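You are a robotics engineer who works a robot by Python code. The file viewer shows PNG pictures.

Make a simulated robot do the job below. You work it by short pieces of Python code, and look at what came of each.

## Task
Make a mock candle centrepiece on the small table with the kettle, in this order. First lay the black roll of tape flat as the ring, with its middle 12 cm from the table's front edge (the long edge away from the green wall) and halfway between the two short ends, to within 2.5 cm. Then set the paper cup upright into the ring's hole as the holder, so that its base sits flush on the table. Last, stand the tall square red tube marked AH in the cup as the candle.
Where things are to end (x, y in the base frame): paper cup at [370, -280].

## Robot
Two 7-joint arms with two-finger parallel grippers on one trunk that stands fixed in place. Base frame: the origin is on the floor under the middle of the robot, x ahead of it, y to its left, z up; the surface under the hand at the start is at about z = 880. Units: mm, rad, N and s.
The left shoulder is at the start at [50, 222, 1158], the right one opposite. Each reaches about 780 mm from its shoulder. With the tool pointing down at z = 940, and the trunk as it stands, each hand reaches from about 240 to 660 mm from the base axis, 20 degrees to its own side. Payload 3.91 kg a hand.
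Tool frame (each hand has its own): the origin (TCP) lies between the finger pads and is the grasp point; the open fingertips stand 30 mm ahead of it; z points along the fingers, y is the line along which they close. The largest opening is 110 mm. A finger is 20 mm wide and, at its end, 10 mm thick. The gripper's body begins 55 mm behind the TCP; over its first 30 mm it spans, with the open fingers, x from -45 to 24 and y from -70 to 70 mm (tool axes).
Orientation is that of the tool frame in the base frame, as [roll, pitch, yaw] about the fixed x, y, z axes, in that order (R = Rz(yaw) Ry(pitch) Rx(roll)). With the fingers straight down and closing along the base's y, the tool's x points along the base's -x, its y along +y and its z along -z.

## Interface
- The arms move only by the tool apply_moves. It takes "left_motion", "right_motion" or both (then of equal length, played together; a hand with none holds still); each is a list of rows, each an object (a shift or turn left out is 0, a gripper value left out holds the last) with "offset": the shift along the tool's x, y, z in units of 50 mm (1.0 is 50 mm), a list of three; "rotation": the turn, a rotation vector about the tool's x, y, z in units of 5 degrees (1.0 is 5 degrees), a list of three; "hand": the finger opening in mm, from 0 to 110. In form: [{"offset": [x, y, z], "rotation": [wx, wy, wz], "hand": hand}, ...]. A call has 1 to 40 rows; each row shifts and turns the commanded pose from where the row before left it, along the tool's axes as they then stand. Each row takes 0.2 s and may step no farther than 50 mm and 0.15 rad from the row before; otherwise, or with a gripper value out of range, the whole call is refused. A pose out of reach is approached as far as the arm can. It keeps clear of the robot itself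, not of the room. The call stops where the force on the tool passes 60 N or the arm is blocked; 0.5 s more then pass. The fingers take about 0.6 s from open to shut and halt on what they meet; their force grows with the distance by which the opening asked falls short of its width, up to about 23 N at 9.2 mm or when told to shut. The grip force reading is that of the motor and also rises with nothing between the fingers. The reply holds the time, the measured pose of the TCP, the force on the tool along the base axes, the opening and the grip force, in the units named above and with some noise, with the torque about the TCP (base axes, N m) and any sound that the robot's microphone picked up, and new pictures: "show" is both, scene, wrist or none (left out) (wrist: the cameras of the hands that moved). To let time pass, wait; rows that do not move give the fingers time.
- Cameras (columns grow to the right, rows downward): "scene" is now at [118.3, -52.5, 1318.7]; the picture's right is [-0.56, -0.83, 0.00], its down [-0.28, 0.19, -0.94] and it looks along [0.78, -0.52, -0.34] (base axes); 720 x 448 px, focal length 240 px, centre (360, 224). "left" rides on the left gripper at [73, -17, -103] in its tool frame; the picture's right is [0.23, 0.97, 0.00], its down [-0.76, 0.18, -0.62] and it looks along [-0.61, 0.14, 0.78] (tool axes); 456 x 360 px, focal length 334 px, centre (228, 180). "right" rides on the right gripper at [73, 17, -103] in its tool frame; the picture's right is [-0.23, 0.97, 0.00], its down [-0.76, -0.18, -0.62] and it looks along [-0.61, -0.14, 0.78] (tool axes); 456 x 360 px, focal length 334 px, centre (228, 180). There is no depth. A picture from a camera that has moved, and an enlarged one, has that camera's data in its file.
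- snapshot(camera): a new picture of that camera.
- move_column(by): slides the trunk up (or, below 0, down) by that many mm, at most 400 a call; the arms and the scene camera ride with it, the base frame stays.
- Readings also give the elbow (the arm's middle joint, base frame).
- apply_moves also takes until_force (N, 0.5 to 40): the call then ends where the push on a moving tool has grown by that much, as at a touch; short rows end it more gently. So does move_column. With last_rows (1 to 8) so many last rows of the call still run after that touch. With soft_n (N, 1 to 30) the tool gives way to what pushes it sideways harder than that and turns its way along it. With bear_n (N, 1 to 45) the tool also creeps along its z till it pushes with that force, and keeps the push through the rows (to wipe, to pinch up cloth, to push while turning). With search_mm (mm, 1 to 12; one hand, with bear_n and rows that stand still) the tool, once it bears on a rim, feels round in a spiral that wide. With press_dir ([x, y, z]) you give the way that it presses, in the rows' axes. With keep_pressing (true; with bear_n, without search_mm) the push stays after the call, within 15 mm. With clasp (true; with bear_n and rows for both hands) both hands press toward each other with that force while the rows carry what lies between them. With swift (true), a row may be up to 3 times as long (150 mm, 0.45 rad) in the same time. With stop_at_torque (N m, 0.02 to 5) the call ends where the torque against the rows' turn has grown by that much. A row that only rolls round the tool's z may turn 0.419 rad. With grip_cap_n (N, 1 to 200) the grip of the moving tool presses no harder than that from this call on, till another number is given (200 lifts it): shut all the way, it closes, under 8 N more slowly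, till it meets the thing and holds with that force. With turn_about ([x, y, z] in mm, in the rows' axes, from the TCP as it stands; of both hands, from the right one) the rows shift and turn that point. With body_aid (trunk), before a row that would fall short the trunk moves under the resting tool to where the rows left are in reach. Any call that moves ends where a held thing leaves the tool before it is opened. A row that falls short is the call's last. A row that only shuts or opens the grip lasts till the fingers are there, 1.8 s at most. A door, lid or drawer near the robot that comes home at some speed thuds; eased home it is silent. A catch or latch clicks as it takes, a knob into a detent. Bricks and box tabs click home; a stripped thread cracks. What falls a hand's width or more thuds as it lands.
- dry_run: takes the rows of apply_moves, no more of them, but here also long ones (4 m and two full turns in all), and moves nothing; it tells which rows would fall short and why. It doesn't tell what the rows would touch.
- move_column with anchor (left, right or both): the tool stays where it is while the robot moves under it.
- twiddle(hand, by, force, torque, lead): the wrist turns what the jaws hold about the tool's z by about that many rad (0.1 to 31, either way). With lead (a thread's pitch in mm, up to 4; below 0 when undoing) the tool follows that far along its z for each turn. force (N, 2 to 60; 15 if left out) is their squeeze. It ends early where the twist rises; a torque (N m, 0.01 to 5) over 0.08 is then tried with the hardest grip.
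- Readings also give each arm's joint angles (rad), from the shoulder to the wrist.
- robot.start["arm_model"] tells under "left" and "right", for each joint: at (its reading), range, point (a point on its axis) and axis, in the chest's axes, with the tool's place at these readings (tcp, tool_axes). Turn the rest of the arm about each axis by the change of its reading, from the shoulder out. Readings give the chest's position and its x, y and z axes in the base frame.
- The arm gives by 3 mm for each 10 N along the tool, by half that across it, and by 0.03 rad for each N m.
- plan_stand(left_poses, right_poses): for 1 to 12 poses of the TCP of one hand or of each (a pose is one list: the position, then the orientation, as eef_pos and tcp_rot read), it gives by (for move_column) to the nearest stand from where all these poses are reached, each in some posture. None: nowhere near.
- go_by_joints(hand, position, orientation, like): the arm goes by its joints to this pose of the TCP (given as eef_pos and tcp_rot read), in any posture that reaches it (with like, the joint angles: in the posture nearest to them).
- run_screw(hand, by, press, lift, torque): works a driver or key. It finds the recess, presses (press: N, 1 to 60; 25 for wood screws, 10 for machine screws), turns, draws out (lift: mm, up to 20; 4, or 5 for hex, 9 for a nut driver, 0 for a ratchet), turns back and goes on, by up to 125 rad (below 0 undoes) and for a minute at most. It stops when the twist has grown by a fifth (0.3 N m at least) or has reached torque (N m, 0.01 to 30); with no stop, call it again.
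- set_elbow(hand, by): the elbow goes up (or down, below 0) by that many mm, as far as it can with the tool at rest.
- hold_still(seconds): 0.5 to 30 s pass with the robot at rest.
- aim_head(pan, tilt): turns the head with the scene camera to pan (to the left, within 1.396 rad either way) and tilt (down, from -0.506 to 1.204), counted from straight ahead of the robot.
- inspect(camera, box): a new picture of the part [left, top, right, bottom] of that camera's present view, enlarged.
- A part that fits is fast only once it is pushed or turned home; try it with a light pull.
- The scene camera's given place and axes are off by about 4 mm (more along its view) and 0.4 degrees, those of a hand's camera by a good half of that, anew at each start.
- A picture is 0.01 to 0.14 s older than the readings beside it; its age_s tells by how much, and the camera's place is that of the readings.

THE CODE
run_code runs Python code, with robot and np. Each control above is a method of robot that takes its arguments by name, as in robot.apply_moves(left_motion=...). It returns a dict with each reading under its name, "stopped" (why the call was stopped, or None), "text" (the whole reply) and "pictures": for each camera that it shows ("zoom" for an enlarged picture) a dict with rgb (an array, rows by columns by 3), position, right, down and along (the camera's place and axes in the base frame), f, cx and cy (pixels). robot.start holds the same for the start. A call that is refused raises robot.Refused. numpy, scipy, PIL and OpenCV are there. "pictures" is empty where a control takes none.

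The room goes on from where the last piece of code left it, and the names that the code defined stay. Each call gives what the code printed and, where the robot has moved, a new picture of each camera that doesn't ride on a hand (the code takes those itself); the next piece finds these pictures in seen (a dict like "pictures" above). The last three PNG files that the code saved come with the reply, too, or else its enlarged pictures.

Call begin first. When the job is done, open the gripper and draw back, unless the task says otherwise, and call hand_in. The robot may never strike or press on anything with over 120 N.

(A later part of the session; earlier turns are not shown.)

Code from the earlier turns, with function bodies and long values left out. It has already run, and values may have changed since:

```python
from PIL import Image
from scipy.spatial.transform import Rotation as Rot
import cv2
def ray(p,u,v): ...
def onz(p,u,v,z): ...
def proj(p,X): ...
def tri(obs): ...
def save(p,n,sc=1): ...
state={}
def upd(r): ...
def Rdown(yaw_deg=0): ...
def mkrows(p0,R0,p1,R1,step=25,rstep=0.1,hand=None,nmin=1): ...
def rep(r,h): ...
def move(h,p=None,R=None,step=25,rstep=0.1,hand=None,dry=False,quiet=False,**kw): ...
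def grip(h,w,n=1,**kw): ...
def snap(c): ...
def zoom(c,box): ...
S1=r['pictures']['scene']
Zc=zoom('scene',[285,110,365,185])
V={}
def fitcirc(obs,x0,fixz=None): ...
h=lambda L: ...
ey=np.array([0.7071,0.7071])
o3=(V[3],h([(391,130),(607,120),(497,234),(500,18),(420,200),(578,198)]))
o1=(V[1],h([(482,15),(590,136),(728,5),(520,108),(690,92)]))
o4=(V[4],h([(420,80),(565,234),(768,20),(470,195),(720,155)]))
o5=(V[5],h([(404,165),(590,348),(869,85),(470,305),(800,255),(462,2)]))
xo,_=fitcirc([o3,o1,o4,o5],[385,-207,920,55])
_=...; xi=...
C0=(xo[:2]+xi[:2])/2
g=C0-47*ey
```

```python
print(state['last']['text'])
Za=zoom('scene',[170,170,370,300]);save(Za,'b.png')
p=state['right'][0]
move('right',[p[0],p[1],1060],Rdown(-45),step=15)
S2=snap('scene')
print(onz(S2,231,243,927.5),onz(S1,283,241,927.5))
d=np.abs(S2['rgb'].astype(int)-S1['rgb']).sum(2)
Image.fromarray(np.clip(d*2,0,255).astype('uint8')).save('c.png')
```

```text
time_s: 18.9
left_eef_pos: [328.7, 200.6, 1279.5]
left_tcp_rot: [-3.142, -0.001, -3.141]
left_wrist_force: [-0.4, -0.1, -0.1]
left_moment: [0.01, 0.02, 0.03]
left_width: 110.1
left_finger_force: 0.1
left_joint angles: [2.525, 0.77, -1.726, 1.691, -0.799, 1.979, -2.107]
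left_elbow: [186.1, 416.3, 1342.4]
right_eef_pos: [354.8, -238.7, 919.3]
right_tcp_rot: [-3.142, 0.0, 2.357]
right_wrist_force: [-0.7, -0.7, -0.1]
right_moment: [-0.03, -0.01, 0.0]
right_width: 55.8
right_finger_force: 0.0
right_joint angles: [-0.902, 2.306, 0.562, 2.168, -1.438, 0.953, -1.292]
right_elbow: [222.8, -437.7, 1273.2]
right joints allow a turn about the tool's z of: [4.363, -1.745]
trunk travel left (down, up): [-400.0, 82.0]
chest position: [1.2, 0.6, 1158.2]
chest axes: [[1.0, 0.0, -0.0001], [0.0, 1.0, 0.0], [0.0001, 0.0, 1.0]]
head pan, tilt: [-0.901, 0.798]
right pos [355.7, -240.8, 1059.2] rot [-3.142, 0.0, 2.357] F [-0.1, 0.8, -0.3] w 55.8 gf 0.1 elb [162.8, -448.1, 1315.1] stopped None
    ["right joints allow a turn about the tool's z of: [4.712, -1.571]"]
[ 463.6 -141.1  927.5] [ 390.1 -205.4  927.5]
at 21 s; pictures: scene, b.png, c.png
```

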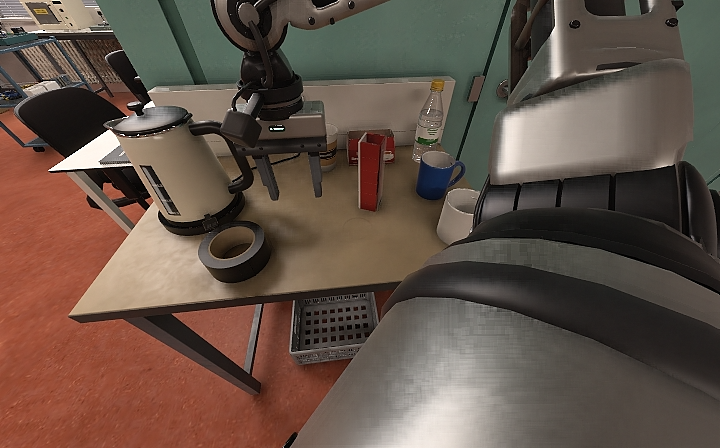

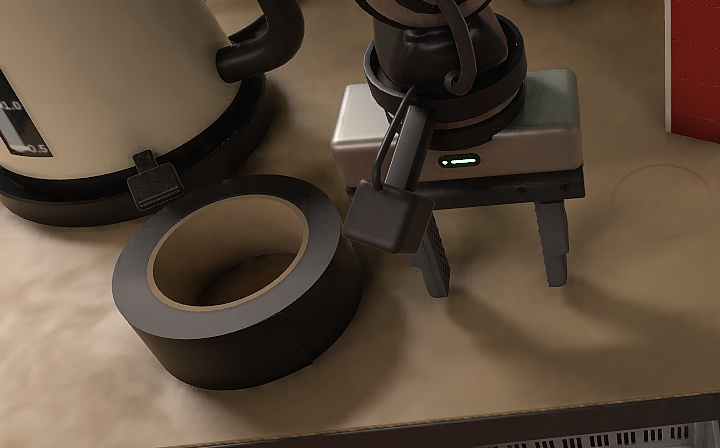

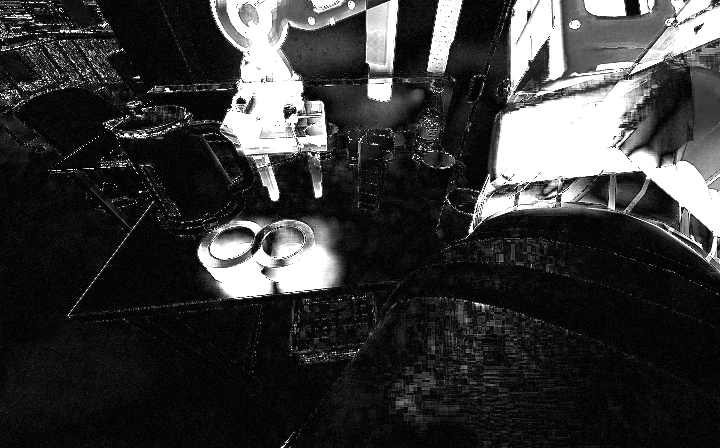

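```python
C0=np.array([460,-143.]);g=C0-47*ey
move('right',[g[0]-25,g[1]+25,1060],Rdown(-45),step=20)
V[7]=snap('right');save(V[7],'a.png',2)
move('right',[g[0],g[1],990],Rdown(-45),step=15)
V[8]=snap('right');save(V[8],'b.png',2)
```

```text
right pos [403.6, -149.1, 1059.8] rot [-3.14, 0.0, 2.357] F [-0.2, 0.9, -0.3] w 55.8 gf 0.2 elb [245.7, -380.5, 1321.5] stopped None
    ["right joints allow a turn about the tool's z of: [4.363, -1.745]"]
right pos [426.3, -178.4, 989.6] rot [-3.142, 0.0, 2.357] F [0.0, 0.4, -0.3] w 55.8 gf 0.1 elb [258.8, -387.0, 1288.8] stopped None
    ["right joints allow a turn about the tool's z of: [4.363, -1.571]"]
at 25 s; pictures: scene, a.png, b.png
```

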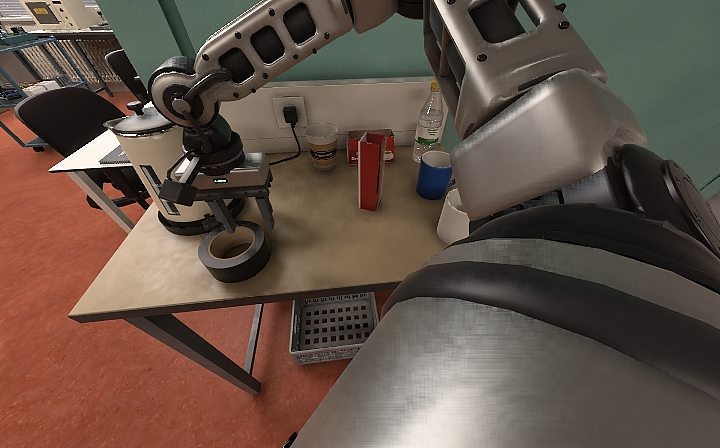

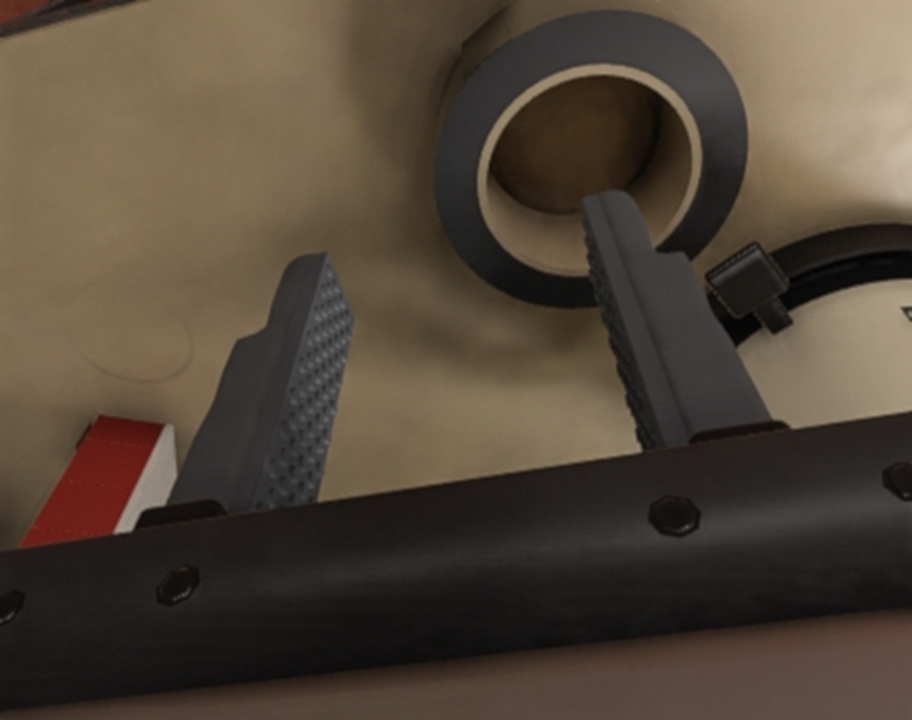

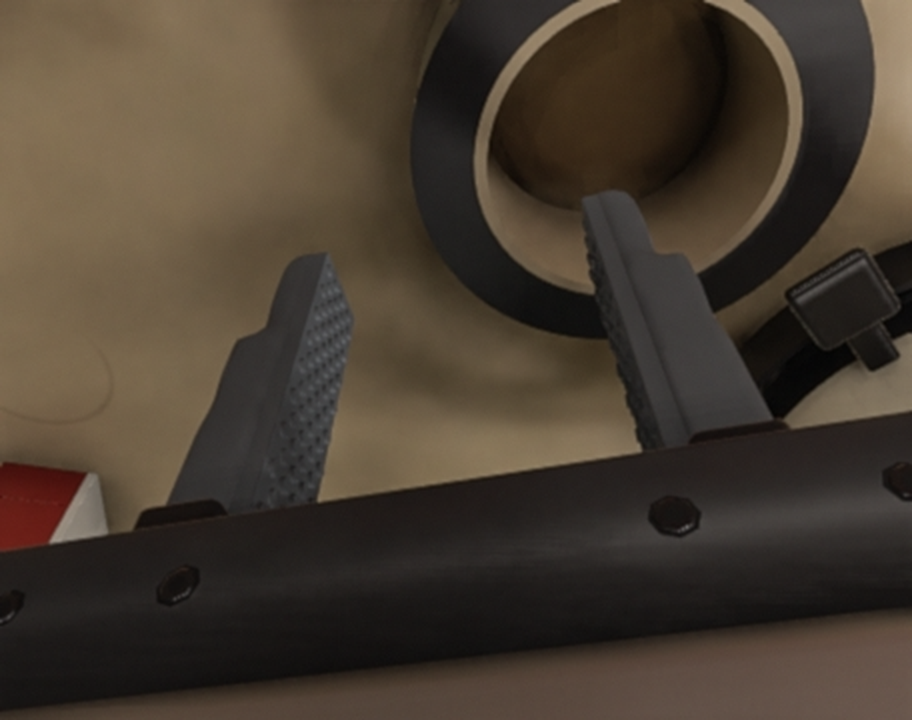

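```python
o7=(V[7],h([(435,180),(570,308),(747,135),(610,10),(490,62),(715,240),(480,278)]))
o8=(V[8],h([(411,155),(590,337),(874,70),(480,298),(800,252),(462,2)]))
xo,_=fitcirc([o7,o8],[460,-143,927,57],fixz=927.5);print(xo,_)
C0=xo[:2].copy();g=C0-47*ey
def move(h,p=None,R=None,step=25,rstep=0.1,hand=None,dry=False,quiet=False,settle=2,**kw):
    p0,R0=state[h]
    if p is None:p=p0
    if R is None:R=R0
    rows=mkrows(p0,R0,p,R,step,rstep,hand)
    if dry:
        d=robot.dry_run(**{h+'_motion':rows[:40]});print(d['text']);return d
    rows+= [{'offset':[0,0,0]}]*settle
    for i in range(0,len(rows),40):
        r=upd(robot.apply_moves(**{h+'_motion':rows[i:i+40]},**kw))
        if r['stopped']:break
    if not quiet: rep(r,h)
    return r
upd(robot.hold_still(seconds=0.5))
move('right',[g[0],g[1],966],Rdown(-45),step=8)
V[9]=snap('right');save(V[9],'a.png',2)
```

```text
[ 459.7 -147.7  927.    57. ] [-0.8 -1.   0.1  0.5 -0.9  1.2 -0.4  0.9 -0.  -0.9  0.9 -0.1  0.6]
right pos [426.2, -179.6, 966.7] rot [-3.142, 0.0, 2.357] F [-0.4, -0.5, 0.1] w 55.8 gf 0.0 elb [265.3, -389.5, 1278.3] stopped None
    ["right joints allow a turn about the tool's z of: [4.363, -1.571]"]
at 26 s; pictures: scene, a.png
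```

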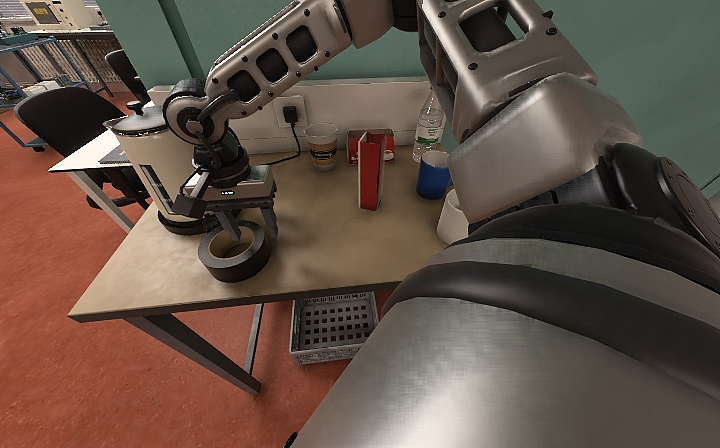

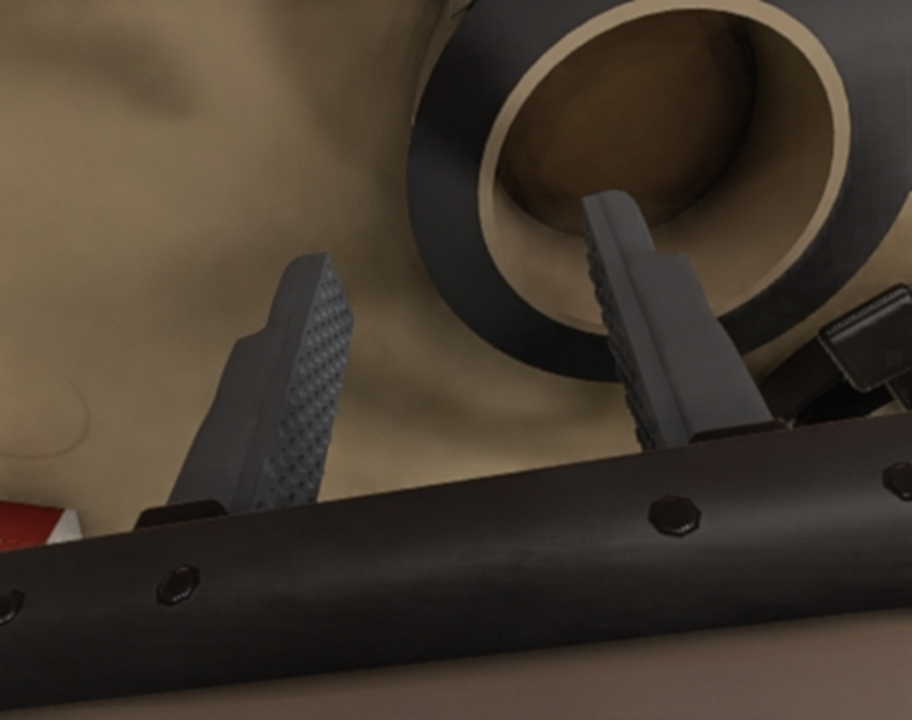

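```python
move('right',[g[0],g[1],918],Rdown(-45),step=6,until_force=4)
V[10]=snap('right');save(V[10],'a.png',2)
```

```text
right pos [425.0, -181.8, 915.1] rot [-3.142, 0.0, 2.357] F [0.0, 0.6, 0.4] w 55.8 gf 0.0 elb [281.9, -380.3, 1258.4] stopped None
    ["right joints allow a turn about the tool's z of: [4.363, -1.571]"]
at 29 s; pictures: scene, a.png
```

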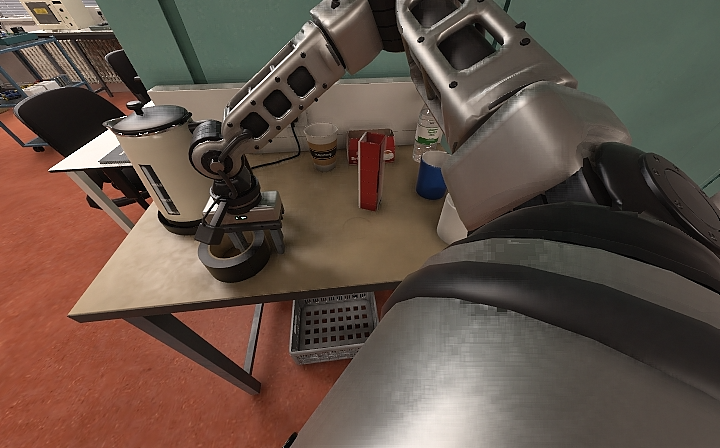

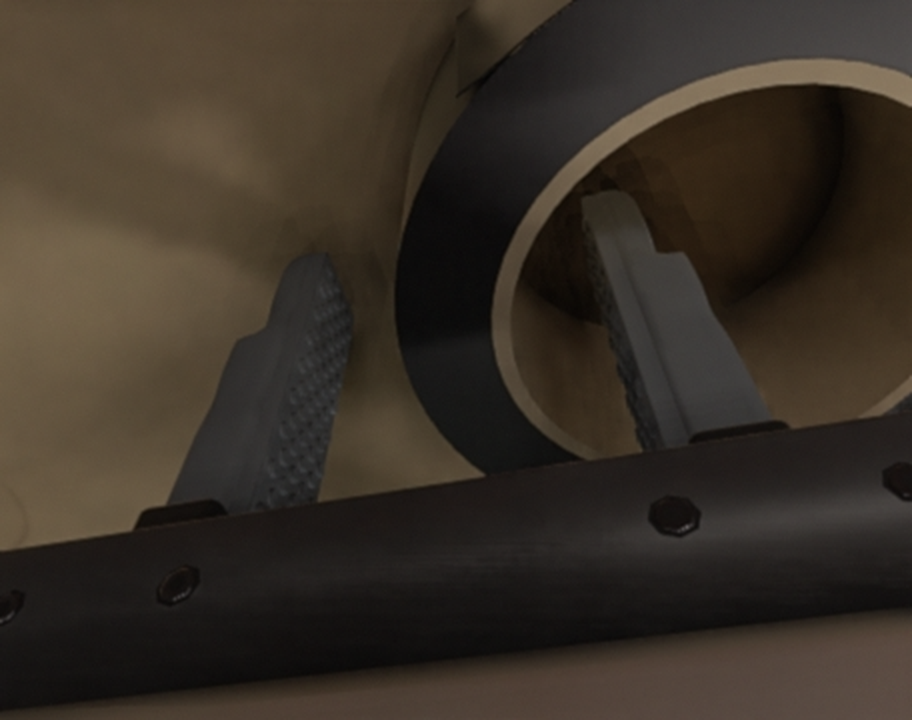

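```python
r=upd(robot.hold_still(seconds=0.5));rep(r,'right');print(r['right_mean force'])
grip('right',30,2)
grip('right',0,3)
r=upd(robot.hold_still(seconds=0.5));rep(r,'right');print(r['right_mean force'])
pg=state['right'][0].copy()
V[11]=snap('right')
move('right',pg+[0,0,25],Rdown(-45),step=6)
r=upd(robot.hold_still(seconds=0.6));rep(r,'right');print(r['right_mean force'],r['right_moment'])
V[12]=snap('right');save(V[12],'a.png',2)
save(zoom('scene',[170,170,330,300]),'b.png')
```

```text
right pos [425.0, -181.8, 915.3] rot [-3.142, 0.0, 2.357] F [-0.2, 0.7, -0.1] w 55.8 gf 0.0 elb [283.2, -380.6, 1256.9] stopped None
[0.06, -0.23, 0.02]
right pos [425.0, -181.8, 915.4] rot [3.141, 0.0, 2.347] F [0.2, 0.1, -0.8] w 29.9 gf 0.0 elb [283.2, -380.6, 1256.9] stopped None
    ["right joints allow a turn about the tool's z of: [4.363, -1.571]"]
right pos [424.8, -181.8, 915.4] rot [3.141, 0.0, 2.347] F [-0.7, 0.0, 0.1] w 20.9 gf 23.5 elb [279.5, -381.0, 1261.0] stopped None
    ["right joints allow a turn about the tool's z of: [4.363, -1.571]"]
right pos [424.9, -181.9, 915.4] rot [3.141, 0.0, 2.347] F [-0.6, -0.4, 0.5] w 20.8 gf 22.2 elb [278.9, -383.1, 1256.1] stopped None
[-0.49, -0.19, 0.43]
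right pos [424.6, -182.2, 943.5] rot [-3.138, 0.0, 2.355] F [-0.6, -0.7, -2.1] w 20.4 gf 23.3 elb [274.4, -386.1, 1270.2] stopped None
    ["right joints allow a turn about the tool's z of: [4.363, -1.571]"]
right pos [424.6, -182.3, 943.2] rot [-3.138, 0.0, 2.355] F [0.5, 0.0, -1.4] w 20.4 gf 23.1 elb [274.4, -386.1, 1270.2] stopped None
[-0.31, -0.08, -2.18] [-0.08, 0.09, -0.03]
at 34 s; pictures: scene, a.png, b.png
```

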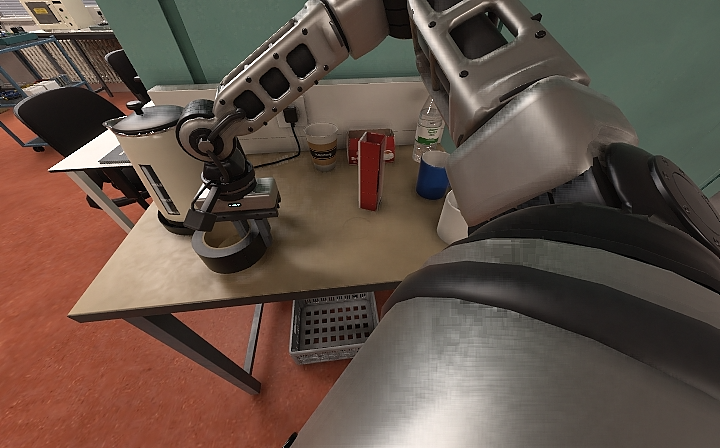

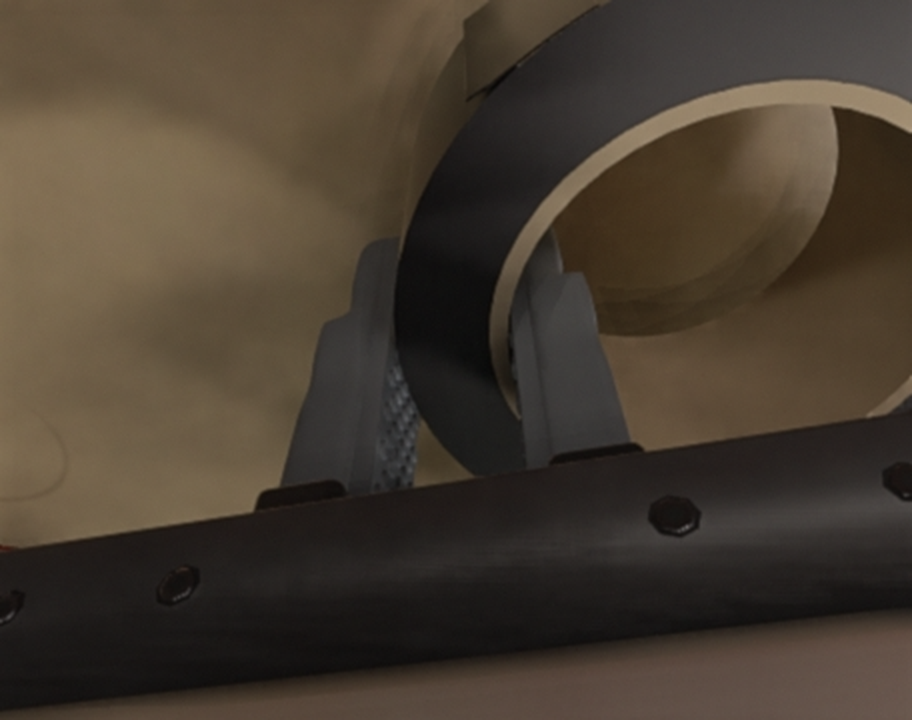

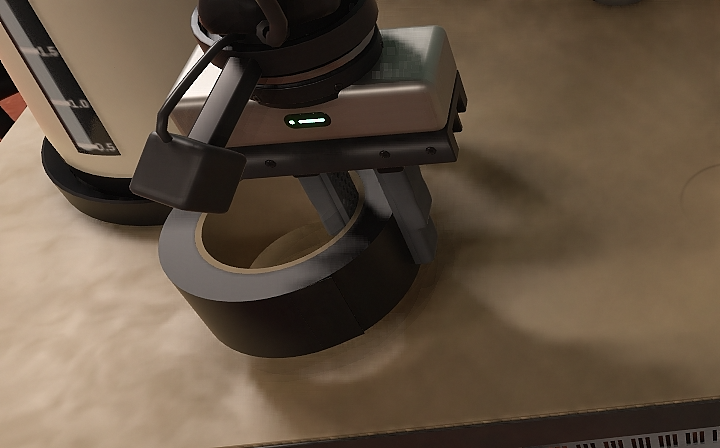

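```python
def eyv(yaw): return np.array([-np.sin(np.radians(yaw)),np.cos(np.radians(yaw))])
T=np.array([371.,-279.])
gt=T-47*eyv(-75)
move('right',[gt[0],gt[1],945],Rdown(-75),dry=True)
move('right',[gt[0],gt[1],945],Rdown(-75),step=12,rstep=0.05)
move('right',[gt[0],gt[1],926],Rdown(-75),step=5)
V[13]=snap('right');save(V[13],'a.png',2)
save(zoom('scene',[240,150,400,290]),'b.png')
```

```text
every row is in reach
right pos [327.0, -289.8, 941.4] rot [3.14, -0.001, 1.842] F [0.0, -0.6, -2.0] w 20.4 gf 23.4 elb [150.0, -487.9, 1247.1] stopped None
    ["right joints allow a turn about the tool's z of: [4.014, -2.094]"]
right pos [325.4, -292.2, 928.3] rot [3.134, -0.003, 1.833] F [-0.2, -0.4, -2.3] w 20.4 gf 23.0 elb [148.3, -491.2, 1242.6] stopped None
    ["right joints allow a turn about the tool's z of: [3.84, -2.094]"]
at 38 s; pictures: scene, a.png, b.png
```

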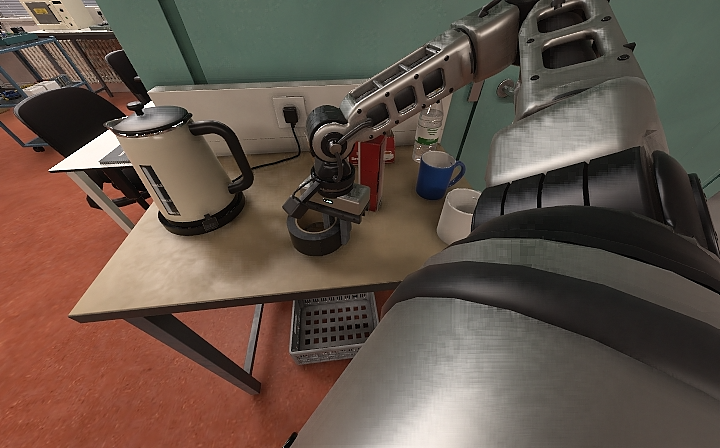

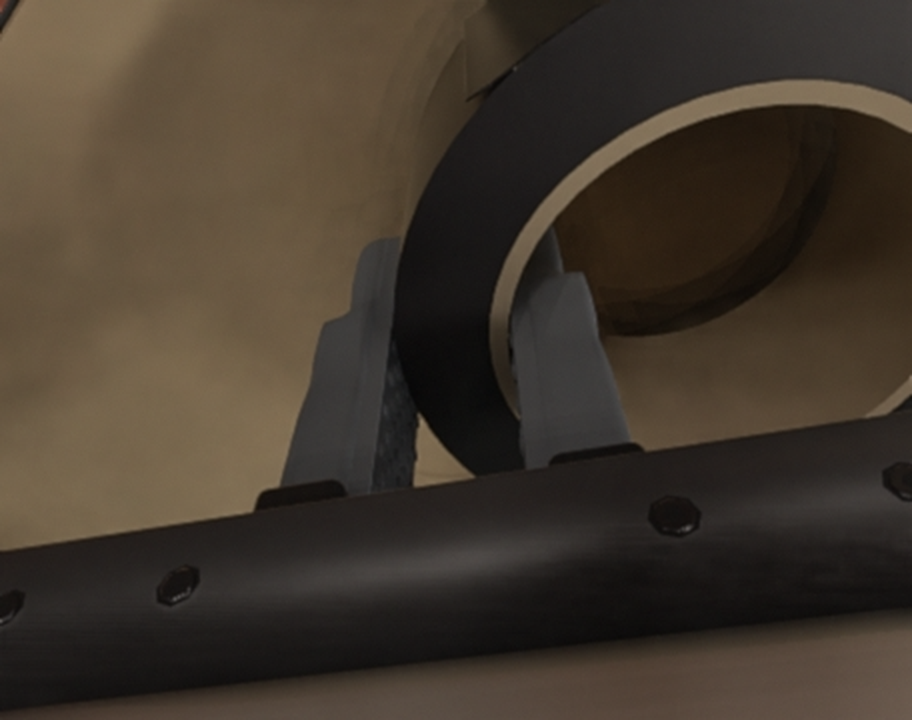

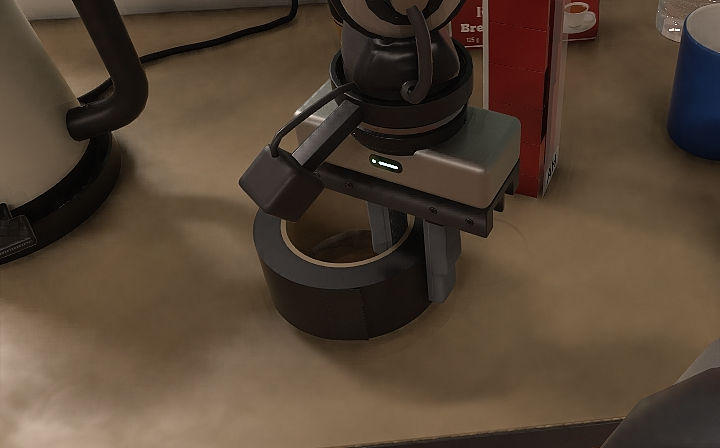

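```python
r=move('right',[gt[0],gt[1],912],Rdown(-75),step=1.5,until_force=4)
r=upd(robot.hold_still(seconds=0.6));rep(r,'right');print(r['right_mean force'],r['right_moment'])
save(zoom('scene',[240,150,400,290]),'b.png')
```

```text
right pos [322.0, -290.8, 917.4] rot [-3.139, 0.0, 1.833] F [0.2, 0.3, -1.8] w 20.4 gf 22.9 elb [160.3, -486.4, 1240.4] stopped stopped in row 10 (right hand): the force on the tool changed by as much as was asked; the commanded pose now lies on the row's line, as far along as the tool got
    ["right joints allow a turn about the tool's z of: [3.84, -2.094]", "stopped in row 10 (right hand): the force on the tool changed by as much as was asked; the commanded pose now lies on the row's line, as far along as the tool got"]
right pos [322.2, -290.9, 917.4] rot [-3.139, 0.0, 1.833] F [1.1, 0.0, -2.5] w 20.4 gf 23.4 elb [160.3, -486.4, 1240.4] stopped None
[-0.17, -0.18, -1.85] [-0.03, 0.08, -0.02]
at 41 s; pictures: scene, b.png
```

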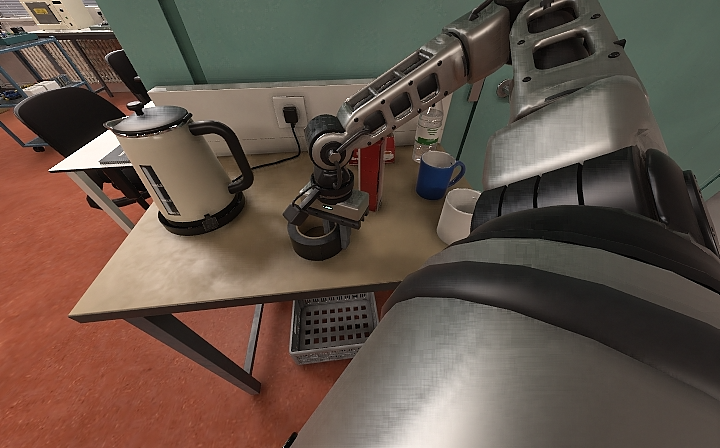

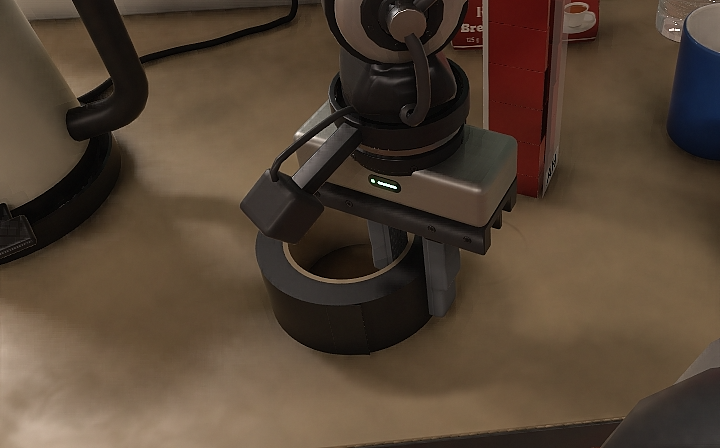

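```python
r=move('right',[gt[0]-1,gt[1],915.5],Rdown(-75),step=1.5)
grip('right',30,2);grip('right',50,2)
p=state['right'][0]
move('right',[p[0],p[1],1000],Rdown(-75),step=10)
move('right',[335,-245,1060],Rdown(-45),step=15)
V[14]=snap('right');save(V[14],'a.png',2)
move('right',[300,-205,1110],Rdown(-45),step=15)
V[15]=snap('right');save(V[15],'b.png',2)
```

```text
right pos [328.0, -290.5, 917.9] rot [3.141, 0.001, 1.835] F [-0.4, -0.4, 0.2] w 20.4 gf 22.8 elb [159.9, -485.2, 1242.1] stopped None
    ["right joints allow a turn about the tool's z of: [3.84, -2.094]"]
right pos [327.1, -290.9, 915.8] rot [3.141, 0.001, 1.833] F [-0.7, 0.4, -0.7] w 30.3 gf 0.1 elb [159.9, -485.2, 1242.1] stopped None
    ["right joints allow a turn about the tool's z of: [3.84, -2.094]"]
right pos [327.1, -290.9, 915.8] rot [3.141, 0.001, 1.833] F [-0.8, 0.0, 0.3] w 50.3 gf 0.1 elb [159.9, -485.2, 1242.1] stopped None
    ["right joints allow a turn about the tool's z of: [3.84, -2.094]"]
right pos [328.7, -289.8, 1001.0] rot [3.141, 0.001, 1.835] F [-0.8, -0.3, 0.1] w 50.3 gf 0.1 elb [132.6, -491.3, 1259.2] stopped None
    ["right joints allow a turn about the tool's z of: [4.189, -1.92]"]
right pos [333.9, -246.4, 1059.2] rot [-3.141, -0.002, 2.351] F [0.6, -0.7, -0.4] w 50.3 gf 0.0 elb [152.6, -467.7, 1292.8] stopped None
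    ["right joints allow a turn about the tool's z of: [4.712, -1.571]"]
right pos [300.3, -205.8, 1111.6] rot [3.14, 0.001, 2.357] F [0.2, 0.1, 0.4] w 50.3 gf 0.1 elb [144.7, -444.4, 1327.7] stopped None
    ["right joints allow a turn about the tool's z of: [4.538, -1.745]"]
at 49 s; pictures: scene, a.png, b.png
```

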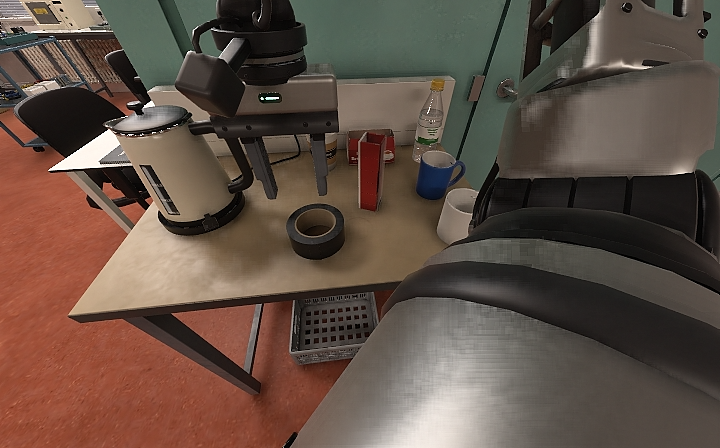

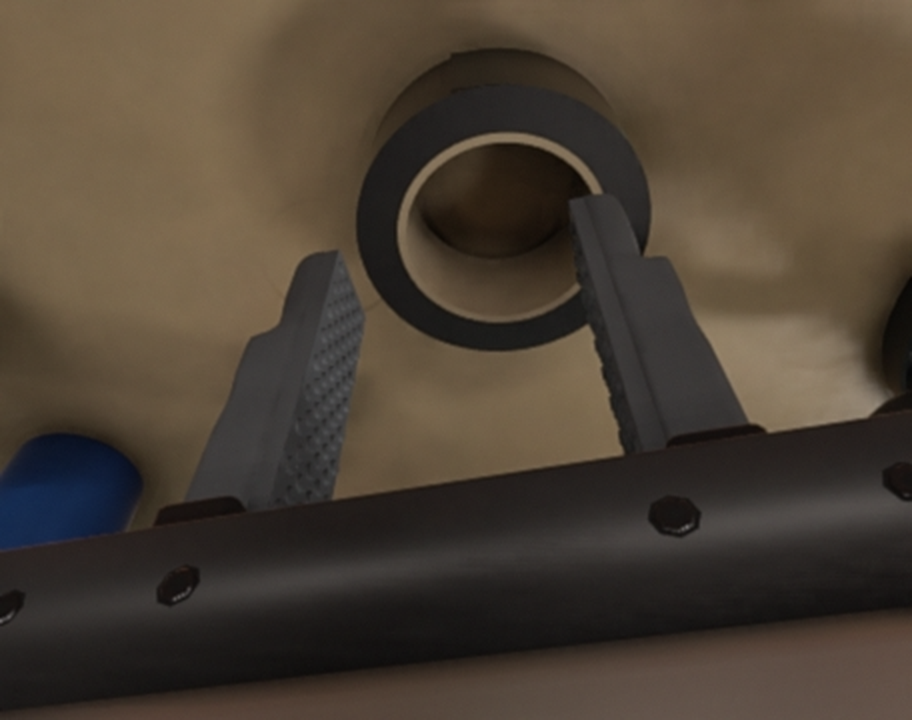

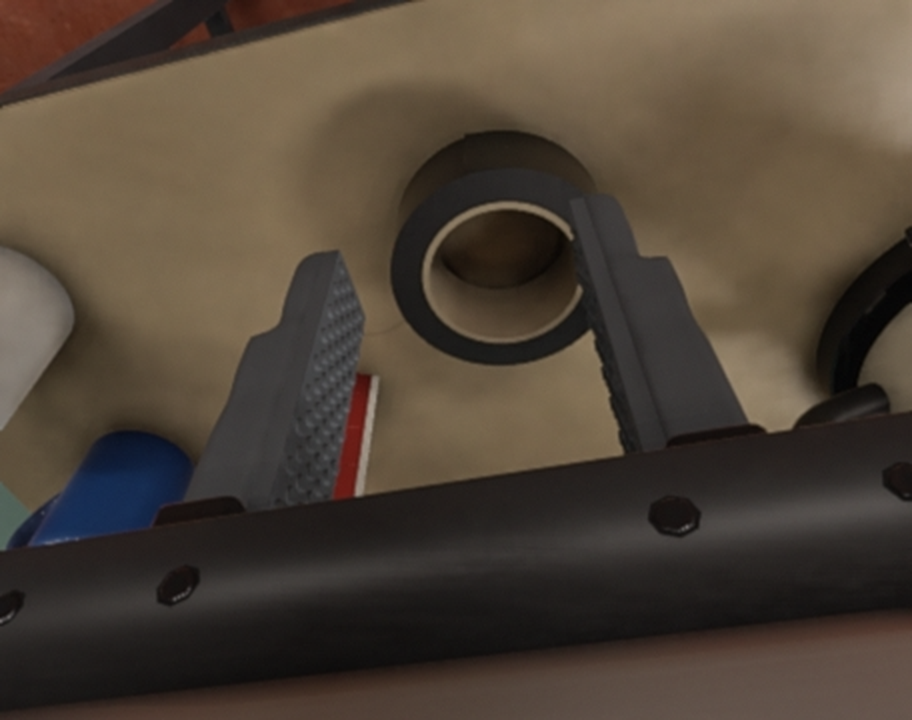

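```python
o14=(V[14],h([(357,220),(497,351),(651,205),(505,85),(400,127),(400,312),(610,122),(570,333)]))
o15=(V[15],h([(391,272),(500,365),(500,168),(422,200),(425,338),(575,340)]))
xo,_=fitcirc([o14,o15],[371,-279,927,57]);print(xo,_)
xo,_=fitcirc([o14,o15],[371,-279,927,57],fixz=927.5);print(xo,_)
RING=xo[:2].copy()
move('right',[400,-290,1140],Rdown(-45),step=20,hand=110)
move('right',[480,-410,1130],Rdown(-45),step=20)
V[16]=snap('right');save(V[16],'a.png',2)
Z16=zoom('right',[130,30,380,230]);save(Z16,'b.png')
move('right',[555,-486,985],Rdown(-45),dry=True)
```

```text
[ 382.2 -287.4  907.5   61.3] [-0.4  0.8  1.1 -0.1 -0.2 -1.5  0.4  0.6  1.1  0.3 -1.3  0.8  0.5 -2.1]
[ 374.7 -278.9  927.    56.8] [-1.2  1.1  1.  -1.1 -1.2 -1.5 -0.1  1.   1.6 -0.1  0.2  1.9  0.3 -2. ]
right pos [400.7, -289.7, 1139.7] rot [-3.142, -0.001, 2.357] F [0.6, -0.1, 0.4] w 109.3 gf 0.0 elb [163.3, -450.2, 1317.4] stopped None
    ["right joints allow a turn about the tool's z of: [4.887, -1.396]"]
right pos [479.0, -410.7, 1129.4] rot [3.14, -0.001, 2.357] F [0.1, -0.1, -0.4] w 109.3 gf 0.2 elb [194.6, -443.9, 1295.6] stopped None
    ["right joints allow a turn about the tool's z of: [5.411, -0.873]"]
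right hand would fall short: row 8 (row 8: joint 1, 2 at its end (1 is at the shoulder); short by 5.0 mm and 0.0 rad; another posture of the arm reaches the last pose; with body_aid the robot looks for a place from which the rows are in reach)
at 54 s; pictures: scene, a.png, b.png
```

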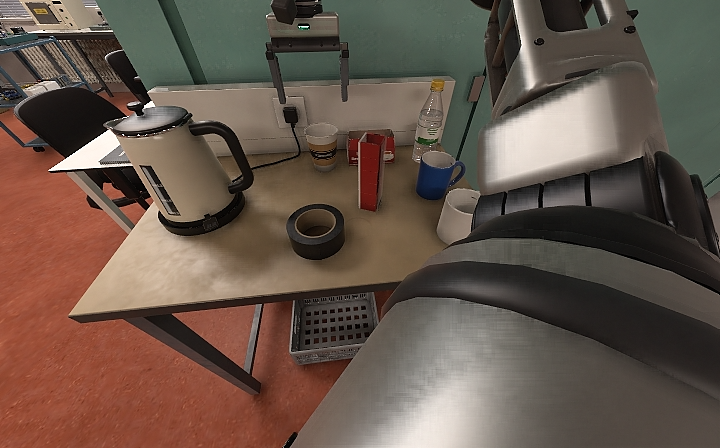

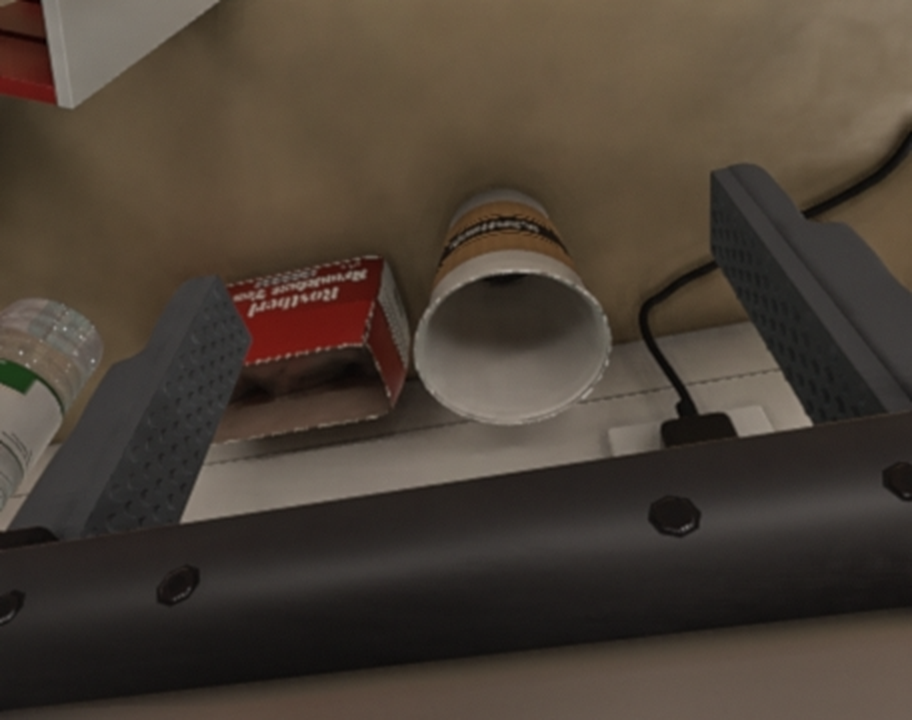

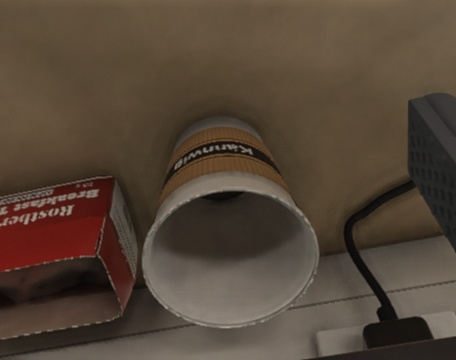

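```python
print(state['last']['right_joint angles'])
move('right',[550,-482,1110],Rdown(-45),dry=True)
move('right',[550,-482,1110],Rdown(-45),step=15)
print(state['last']['right_joint angles'])
V[17]=snap('right');save(V[17],'a.png',2)
Z17=zoom('right',[170,0,360,150]);save(Z17,'b.png',2)
print(robot.plan_stand(right_poses=[[555,-486,985,np.pi,0,2.356]])['text'])
```

```text
[-0.735, 2.253, 0.754, 1.265, -1.073, 1.621, -2.178]
every row is in reach
right pos [550.4, -481.1, 1107.7] rot [3.14, -0.001, 2.357] F [0.3, 0.5, -0.2] w 109.3 gf 0.0 elb [281.2, -383.2, 1252.4] stopped None
    ["right joints allow a turn about the tool's z of: [5.585, -0.349]"]
[-1.131, 2.52, 0.796, 0.431, -0.97, 1.696, -2.651]
by: None
at 56 s; pictures: scene, a.png, b.png
```

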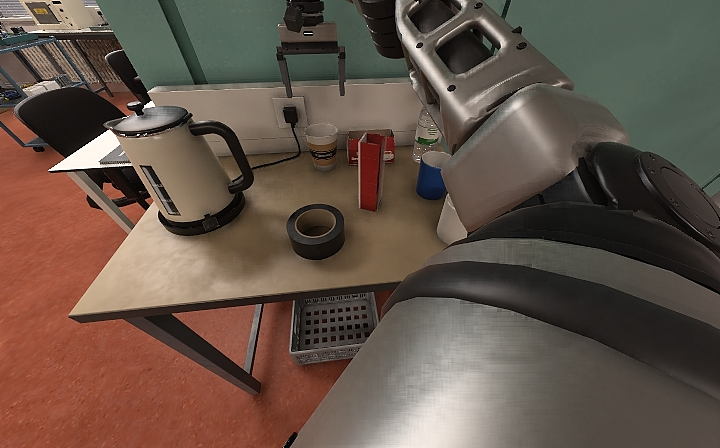

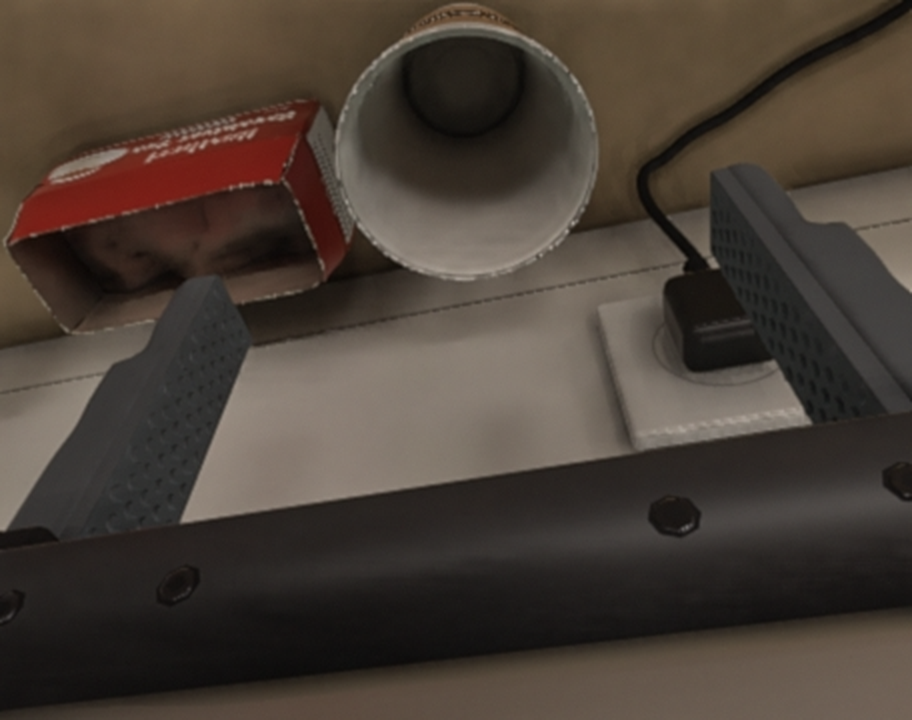

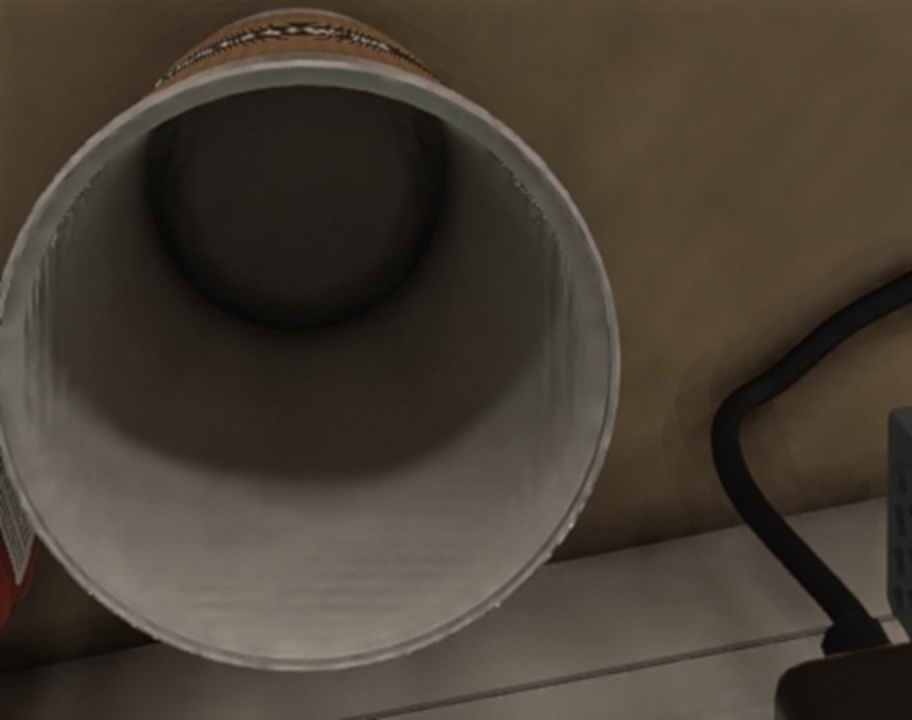

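```python
c2=(V[2],h([(514,403),(672,390),(590,455),(595,335)]))
c16=(V[16],h([(414,355),(612,342),(515,425),(510,268),(445,292),(585,292),(445,402),(585,398)]))
c17=(V[17],h([(334,160),(599,155),(468,280),(465,23),(372,58),(560,60),(375,246),(562,243)]))
xc,_=fitcirc([c2,c16,c17],[555,-486,995,44]);print(xc,_)
xc2,_=fitcirc([c2,c16,c17,(Zc,[(234,125),(437,110),(345,73),(330,168)])],[555,-486,995,44]);print(xc2,_)
print('inner bottom',fitcirc([(Z17,h([(147,175),(446,175),(297,330),(190,285),(405,283)]))],[555,-486,885,28],fixz=885))
print('base',fitcirc([(Zc,[(298,343),(360,371),(424,335),(325,364),(400,361)]),(V[16],h([(500,188),(465,202),(535,198)]))],[555,-486,880,28],fixz=880))
print('box top corners',tri([(V[2],467/2,388/2),(V[16],365/2,343/2),(V[17],285/2,180/2)]),tri([(V[2],479/2,443/2),(V[16],392/2,412/2),(V[17],325/2,281/2)]))
print('plug',tri([(V[16],663/2,425/2),(V[17],665/2,280/2)]))
def Rt(yaw,tilt): # lean: fingers point away from the camera side
    return Rdown(yaw)*Rot.from_euler('y',-tilt,degrees=True)
print(Rt(-45,15).as_matrix()*100)
move('right',[556,-486,985],Rt(-45,15),dry=True,step=15)
```

```text
[ 562.5 -493.   989.    45.5] [ 0.3 -1.5  0.3  1.3 -0.8  0.7  0.7 -0.3 -0.8 -0.6 -2.4  1.3  0.6 -0.6
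 -0.2  0.1  1.4 -0.4  0.5  0.4]
[ 559.8 -490.   995.5   44.7] [ 1.3 -2.4 -1.8  3.  -1.1  0.4 -0.7  0.3 -0.3 -0.2 -3.3  0.2 -0.4 -0.7
  0.7 -1.7 -0.5 -1.6  0.6  1.1  0.6  0.2  4.2  2. ]
inner bottom (array([ 561.3, -491.9,  886.1,   29.1]), array([ 0. , -0.1, -0.2,  0. ,  0.2]))
base (array([ 564.7, -493.5, 2028.6,   31.5]), array([ 0.4, -1.4, -0. , -2.9, -1.5,  2.2,  1.8,  1.4]))
box top corners (array([ 510.7, -546.7,  957.3]), [array([ 0., -0.]), array([-0.2,  0.1]), array([ 0.2, -0.1])]) (array([ 544.6, -582.4,  957.2]), [array([ 1.1, -0.5]), array([-1.2, -0.1]), array([-0.2,  1. ])])
plug (array([ 651.2, -489.4,  991.3]), [array([-0.9, -0.1]), array([1.2, 0. ])])
[[-68.3  70.7  18.3]
 [ 68.3  70.7 -18.3]
 [-25.9   0.  -96.6]]
every row is in reach
at 56 s; pictures: scene
```

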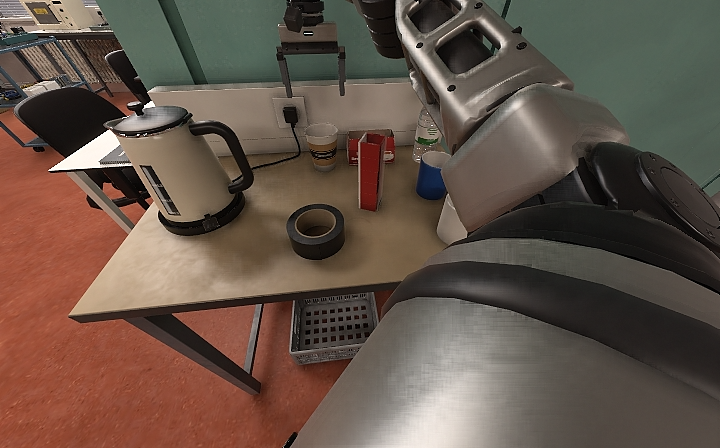

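```python
CUP=np.array([562,-492.3])
RC=Rt(-45,15)
move('right',[CUP[0]-8,CUP[1]+8,1090],RC,step=10,rstep=0.05)
move('right',[CUP[0],CUP[1],1035],RC,step=10)
print(state['last']['right_joint angles'])
V[18]=snap('right');save(V[18],'a.png',2)
def overlay(p,curves,name,sc=2):
    im=cv2.resize(p['rgb'],None,fx=sc,fy=sc,interpolation=cv2.INTER_CUBIC).copy()
    for c in curves:
        for q in proj(p,c)*sc:
            cv2.circle(im,(int(round(q[0])),int(round(q[1]))),1,(0,255,0),-1)
    Image.fromarray(im).save(name)
def circ(c,z,r,n=60):
    a=np.linspace(0,2*np.pi,n,endpoint=False);return np.c_[c[0]+r*np.cos(a),c[1]+r*np.sin(a),np.full(n,z)]
overlay(V[18],[circ(CUP,990,45)],'a.png')
save(zoom('scene',[250,30,430,220]),'b.png')
```

```text
right pos [553.4, -484.7, 1090.4] rot [-3.139, 0.26, 2.349] F [0.8, 0.4, 0.9] w 109.3 gf 0.0 elb [229.6, -429.5, 1277.0] stopped None
    ["right joints allow a turn about the tool's z of: [5.411, -0.698]"]
right pos [560.9, -491.0, 1036.2] rot [-3.137, 0.268, 2.358] F [-0.5, 0.7, 0.4] w 109.3 gf 0.2 elb [240.2, -431.4, 1253.0] stopped None
    ["right joints allow a turn about the tool's z of: [5.411, -0.698]"]
[-1.028, 2.327, 0.695, 0.993, -1.208, 1.227, -2.339]
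at 59 s; pictures: scene, a.png, b.png
```

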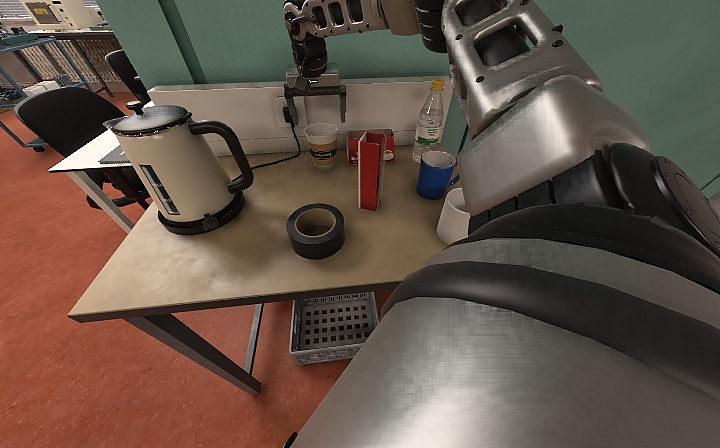

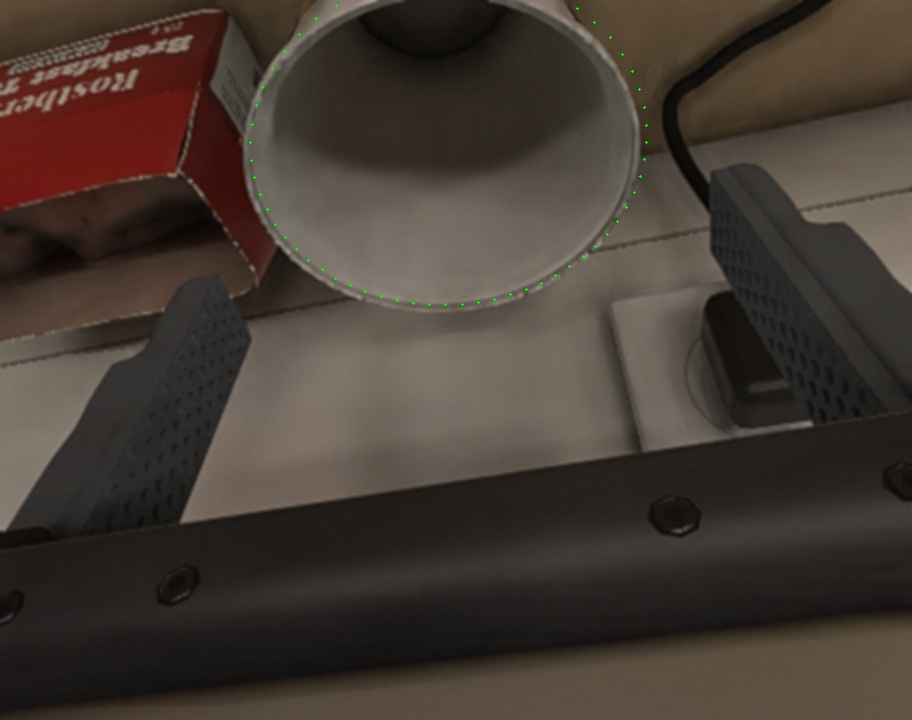

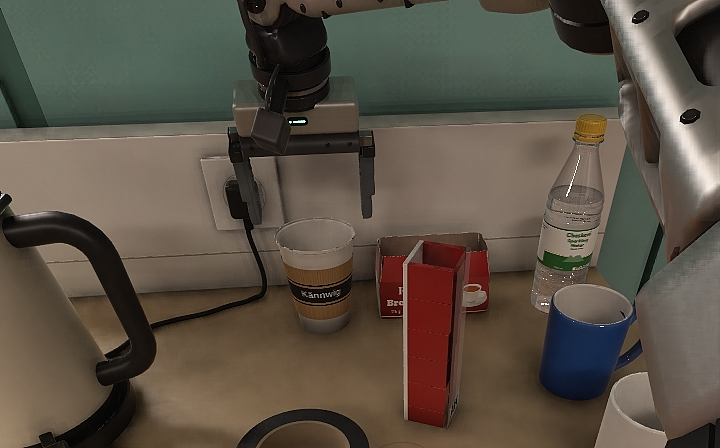

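```python
c18=(V[18],h([(243,150),(640,140),(445,311),(300,45),(590,35),(290,262),(600,250),(360,299),(530,293)]))
xc,_=fitcirc([c2,c16,c17,c18],[555,-486,995,44]);print(xc,_)
xc,_=fitcirc([c17,c18],[555,-486,995,44],fixz=990);print(xc,_)
p,R=state['right']
for q in[(10,-54.7,30),(-10,-54.7,30),(10,54.7,30),(-10,54.7,30)]:
    print(q,2*proj(V[18],p+R.apply(q)))
print('seen (218,277) (250,340) (712,172) (711,245)')
```

```text
[ 561.2 -492.2  992.2   45. ] [ 0.5 -1.4 -1.3  2.8 -1.3  1.1 -0.5  0.7 -0.2  0.3 -3.5  0.7 -0.1 -0.2
 -0.3 -0.1  0.7 -0.3 -0.1  0.7  0.5 -1.5  0.8 -1.8 -1.8  2.4  1.2  1.3
  0.5]
[ 562.1 -494.3  995.    45.8] [-0.7  0.  -1.9  0.9  1.3  0.7 -1.5 -0.1  0.2 -0.9  0.4 -1.7 -1.1  1.9
  1.4  0.8  0.4]
(10, -54.7, 30) [217.3 258.4]
(-10, -54.7, 30) [253.5 327.8]
(10, 54.7, 30) [710.6 151.1]
(-10, 54.7, 30) [710.4 236.5]
seen (218,277) (250,340) (712,172) (711,245)
at 59 s; pictures: none, as the robot has not moved
```

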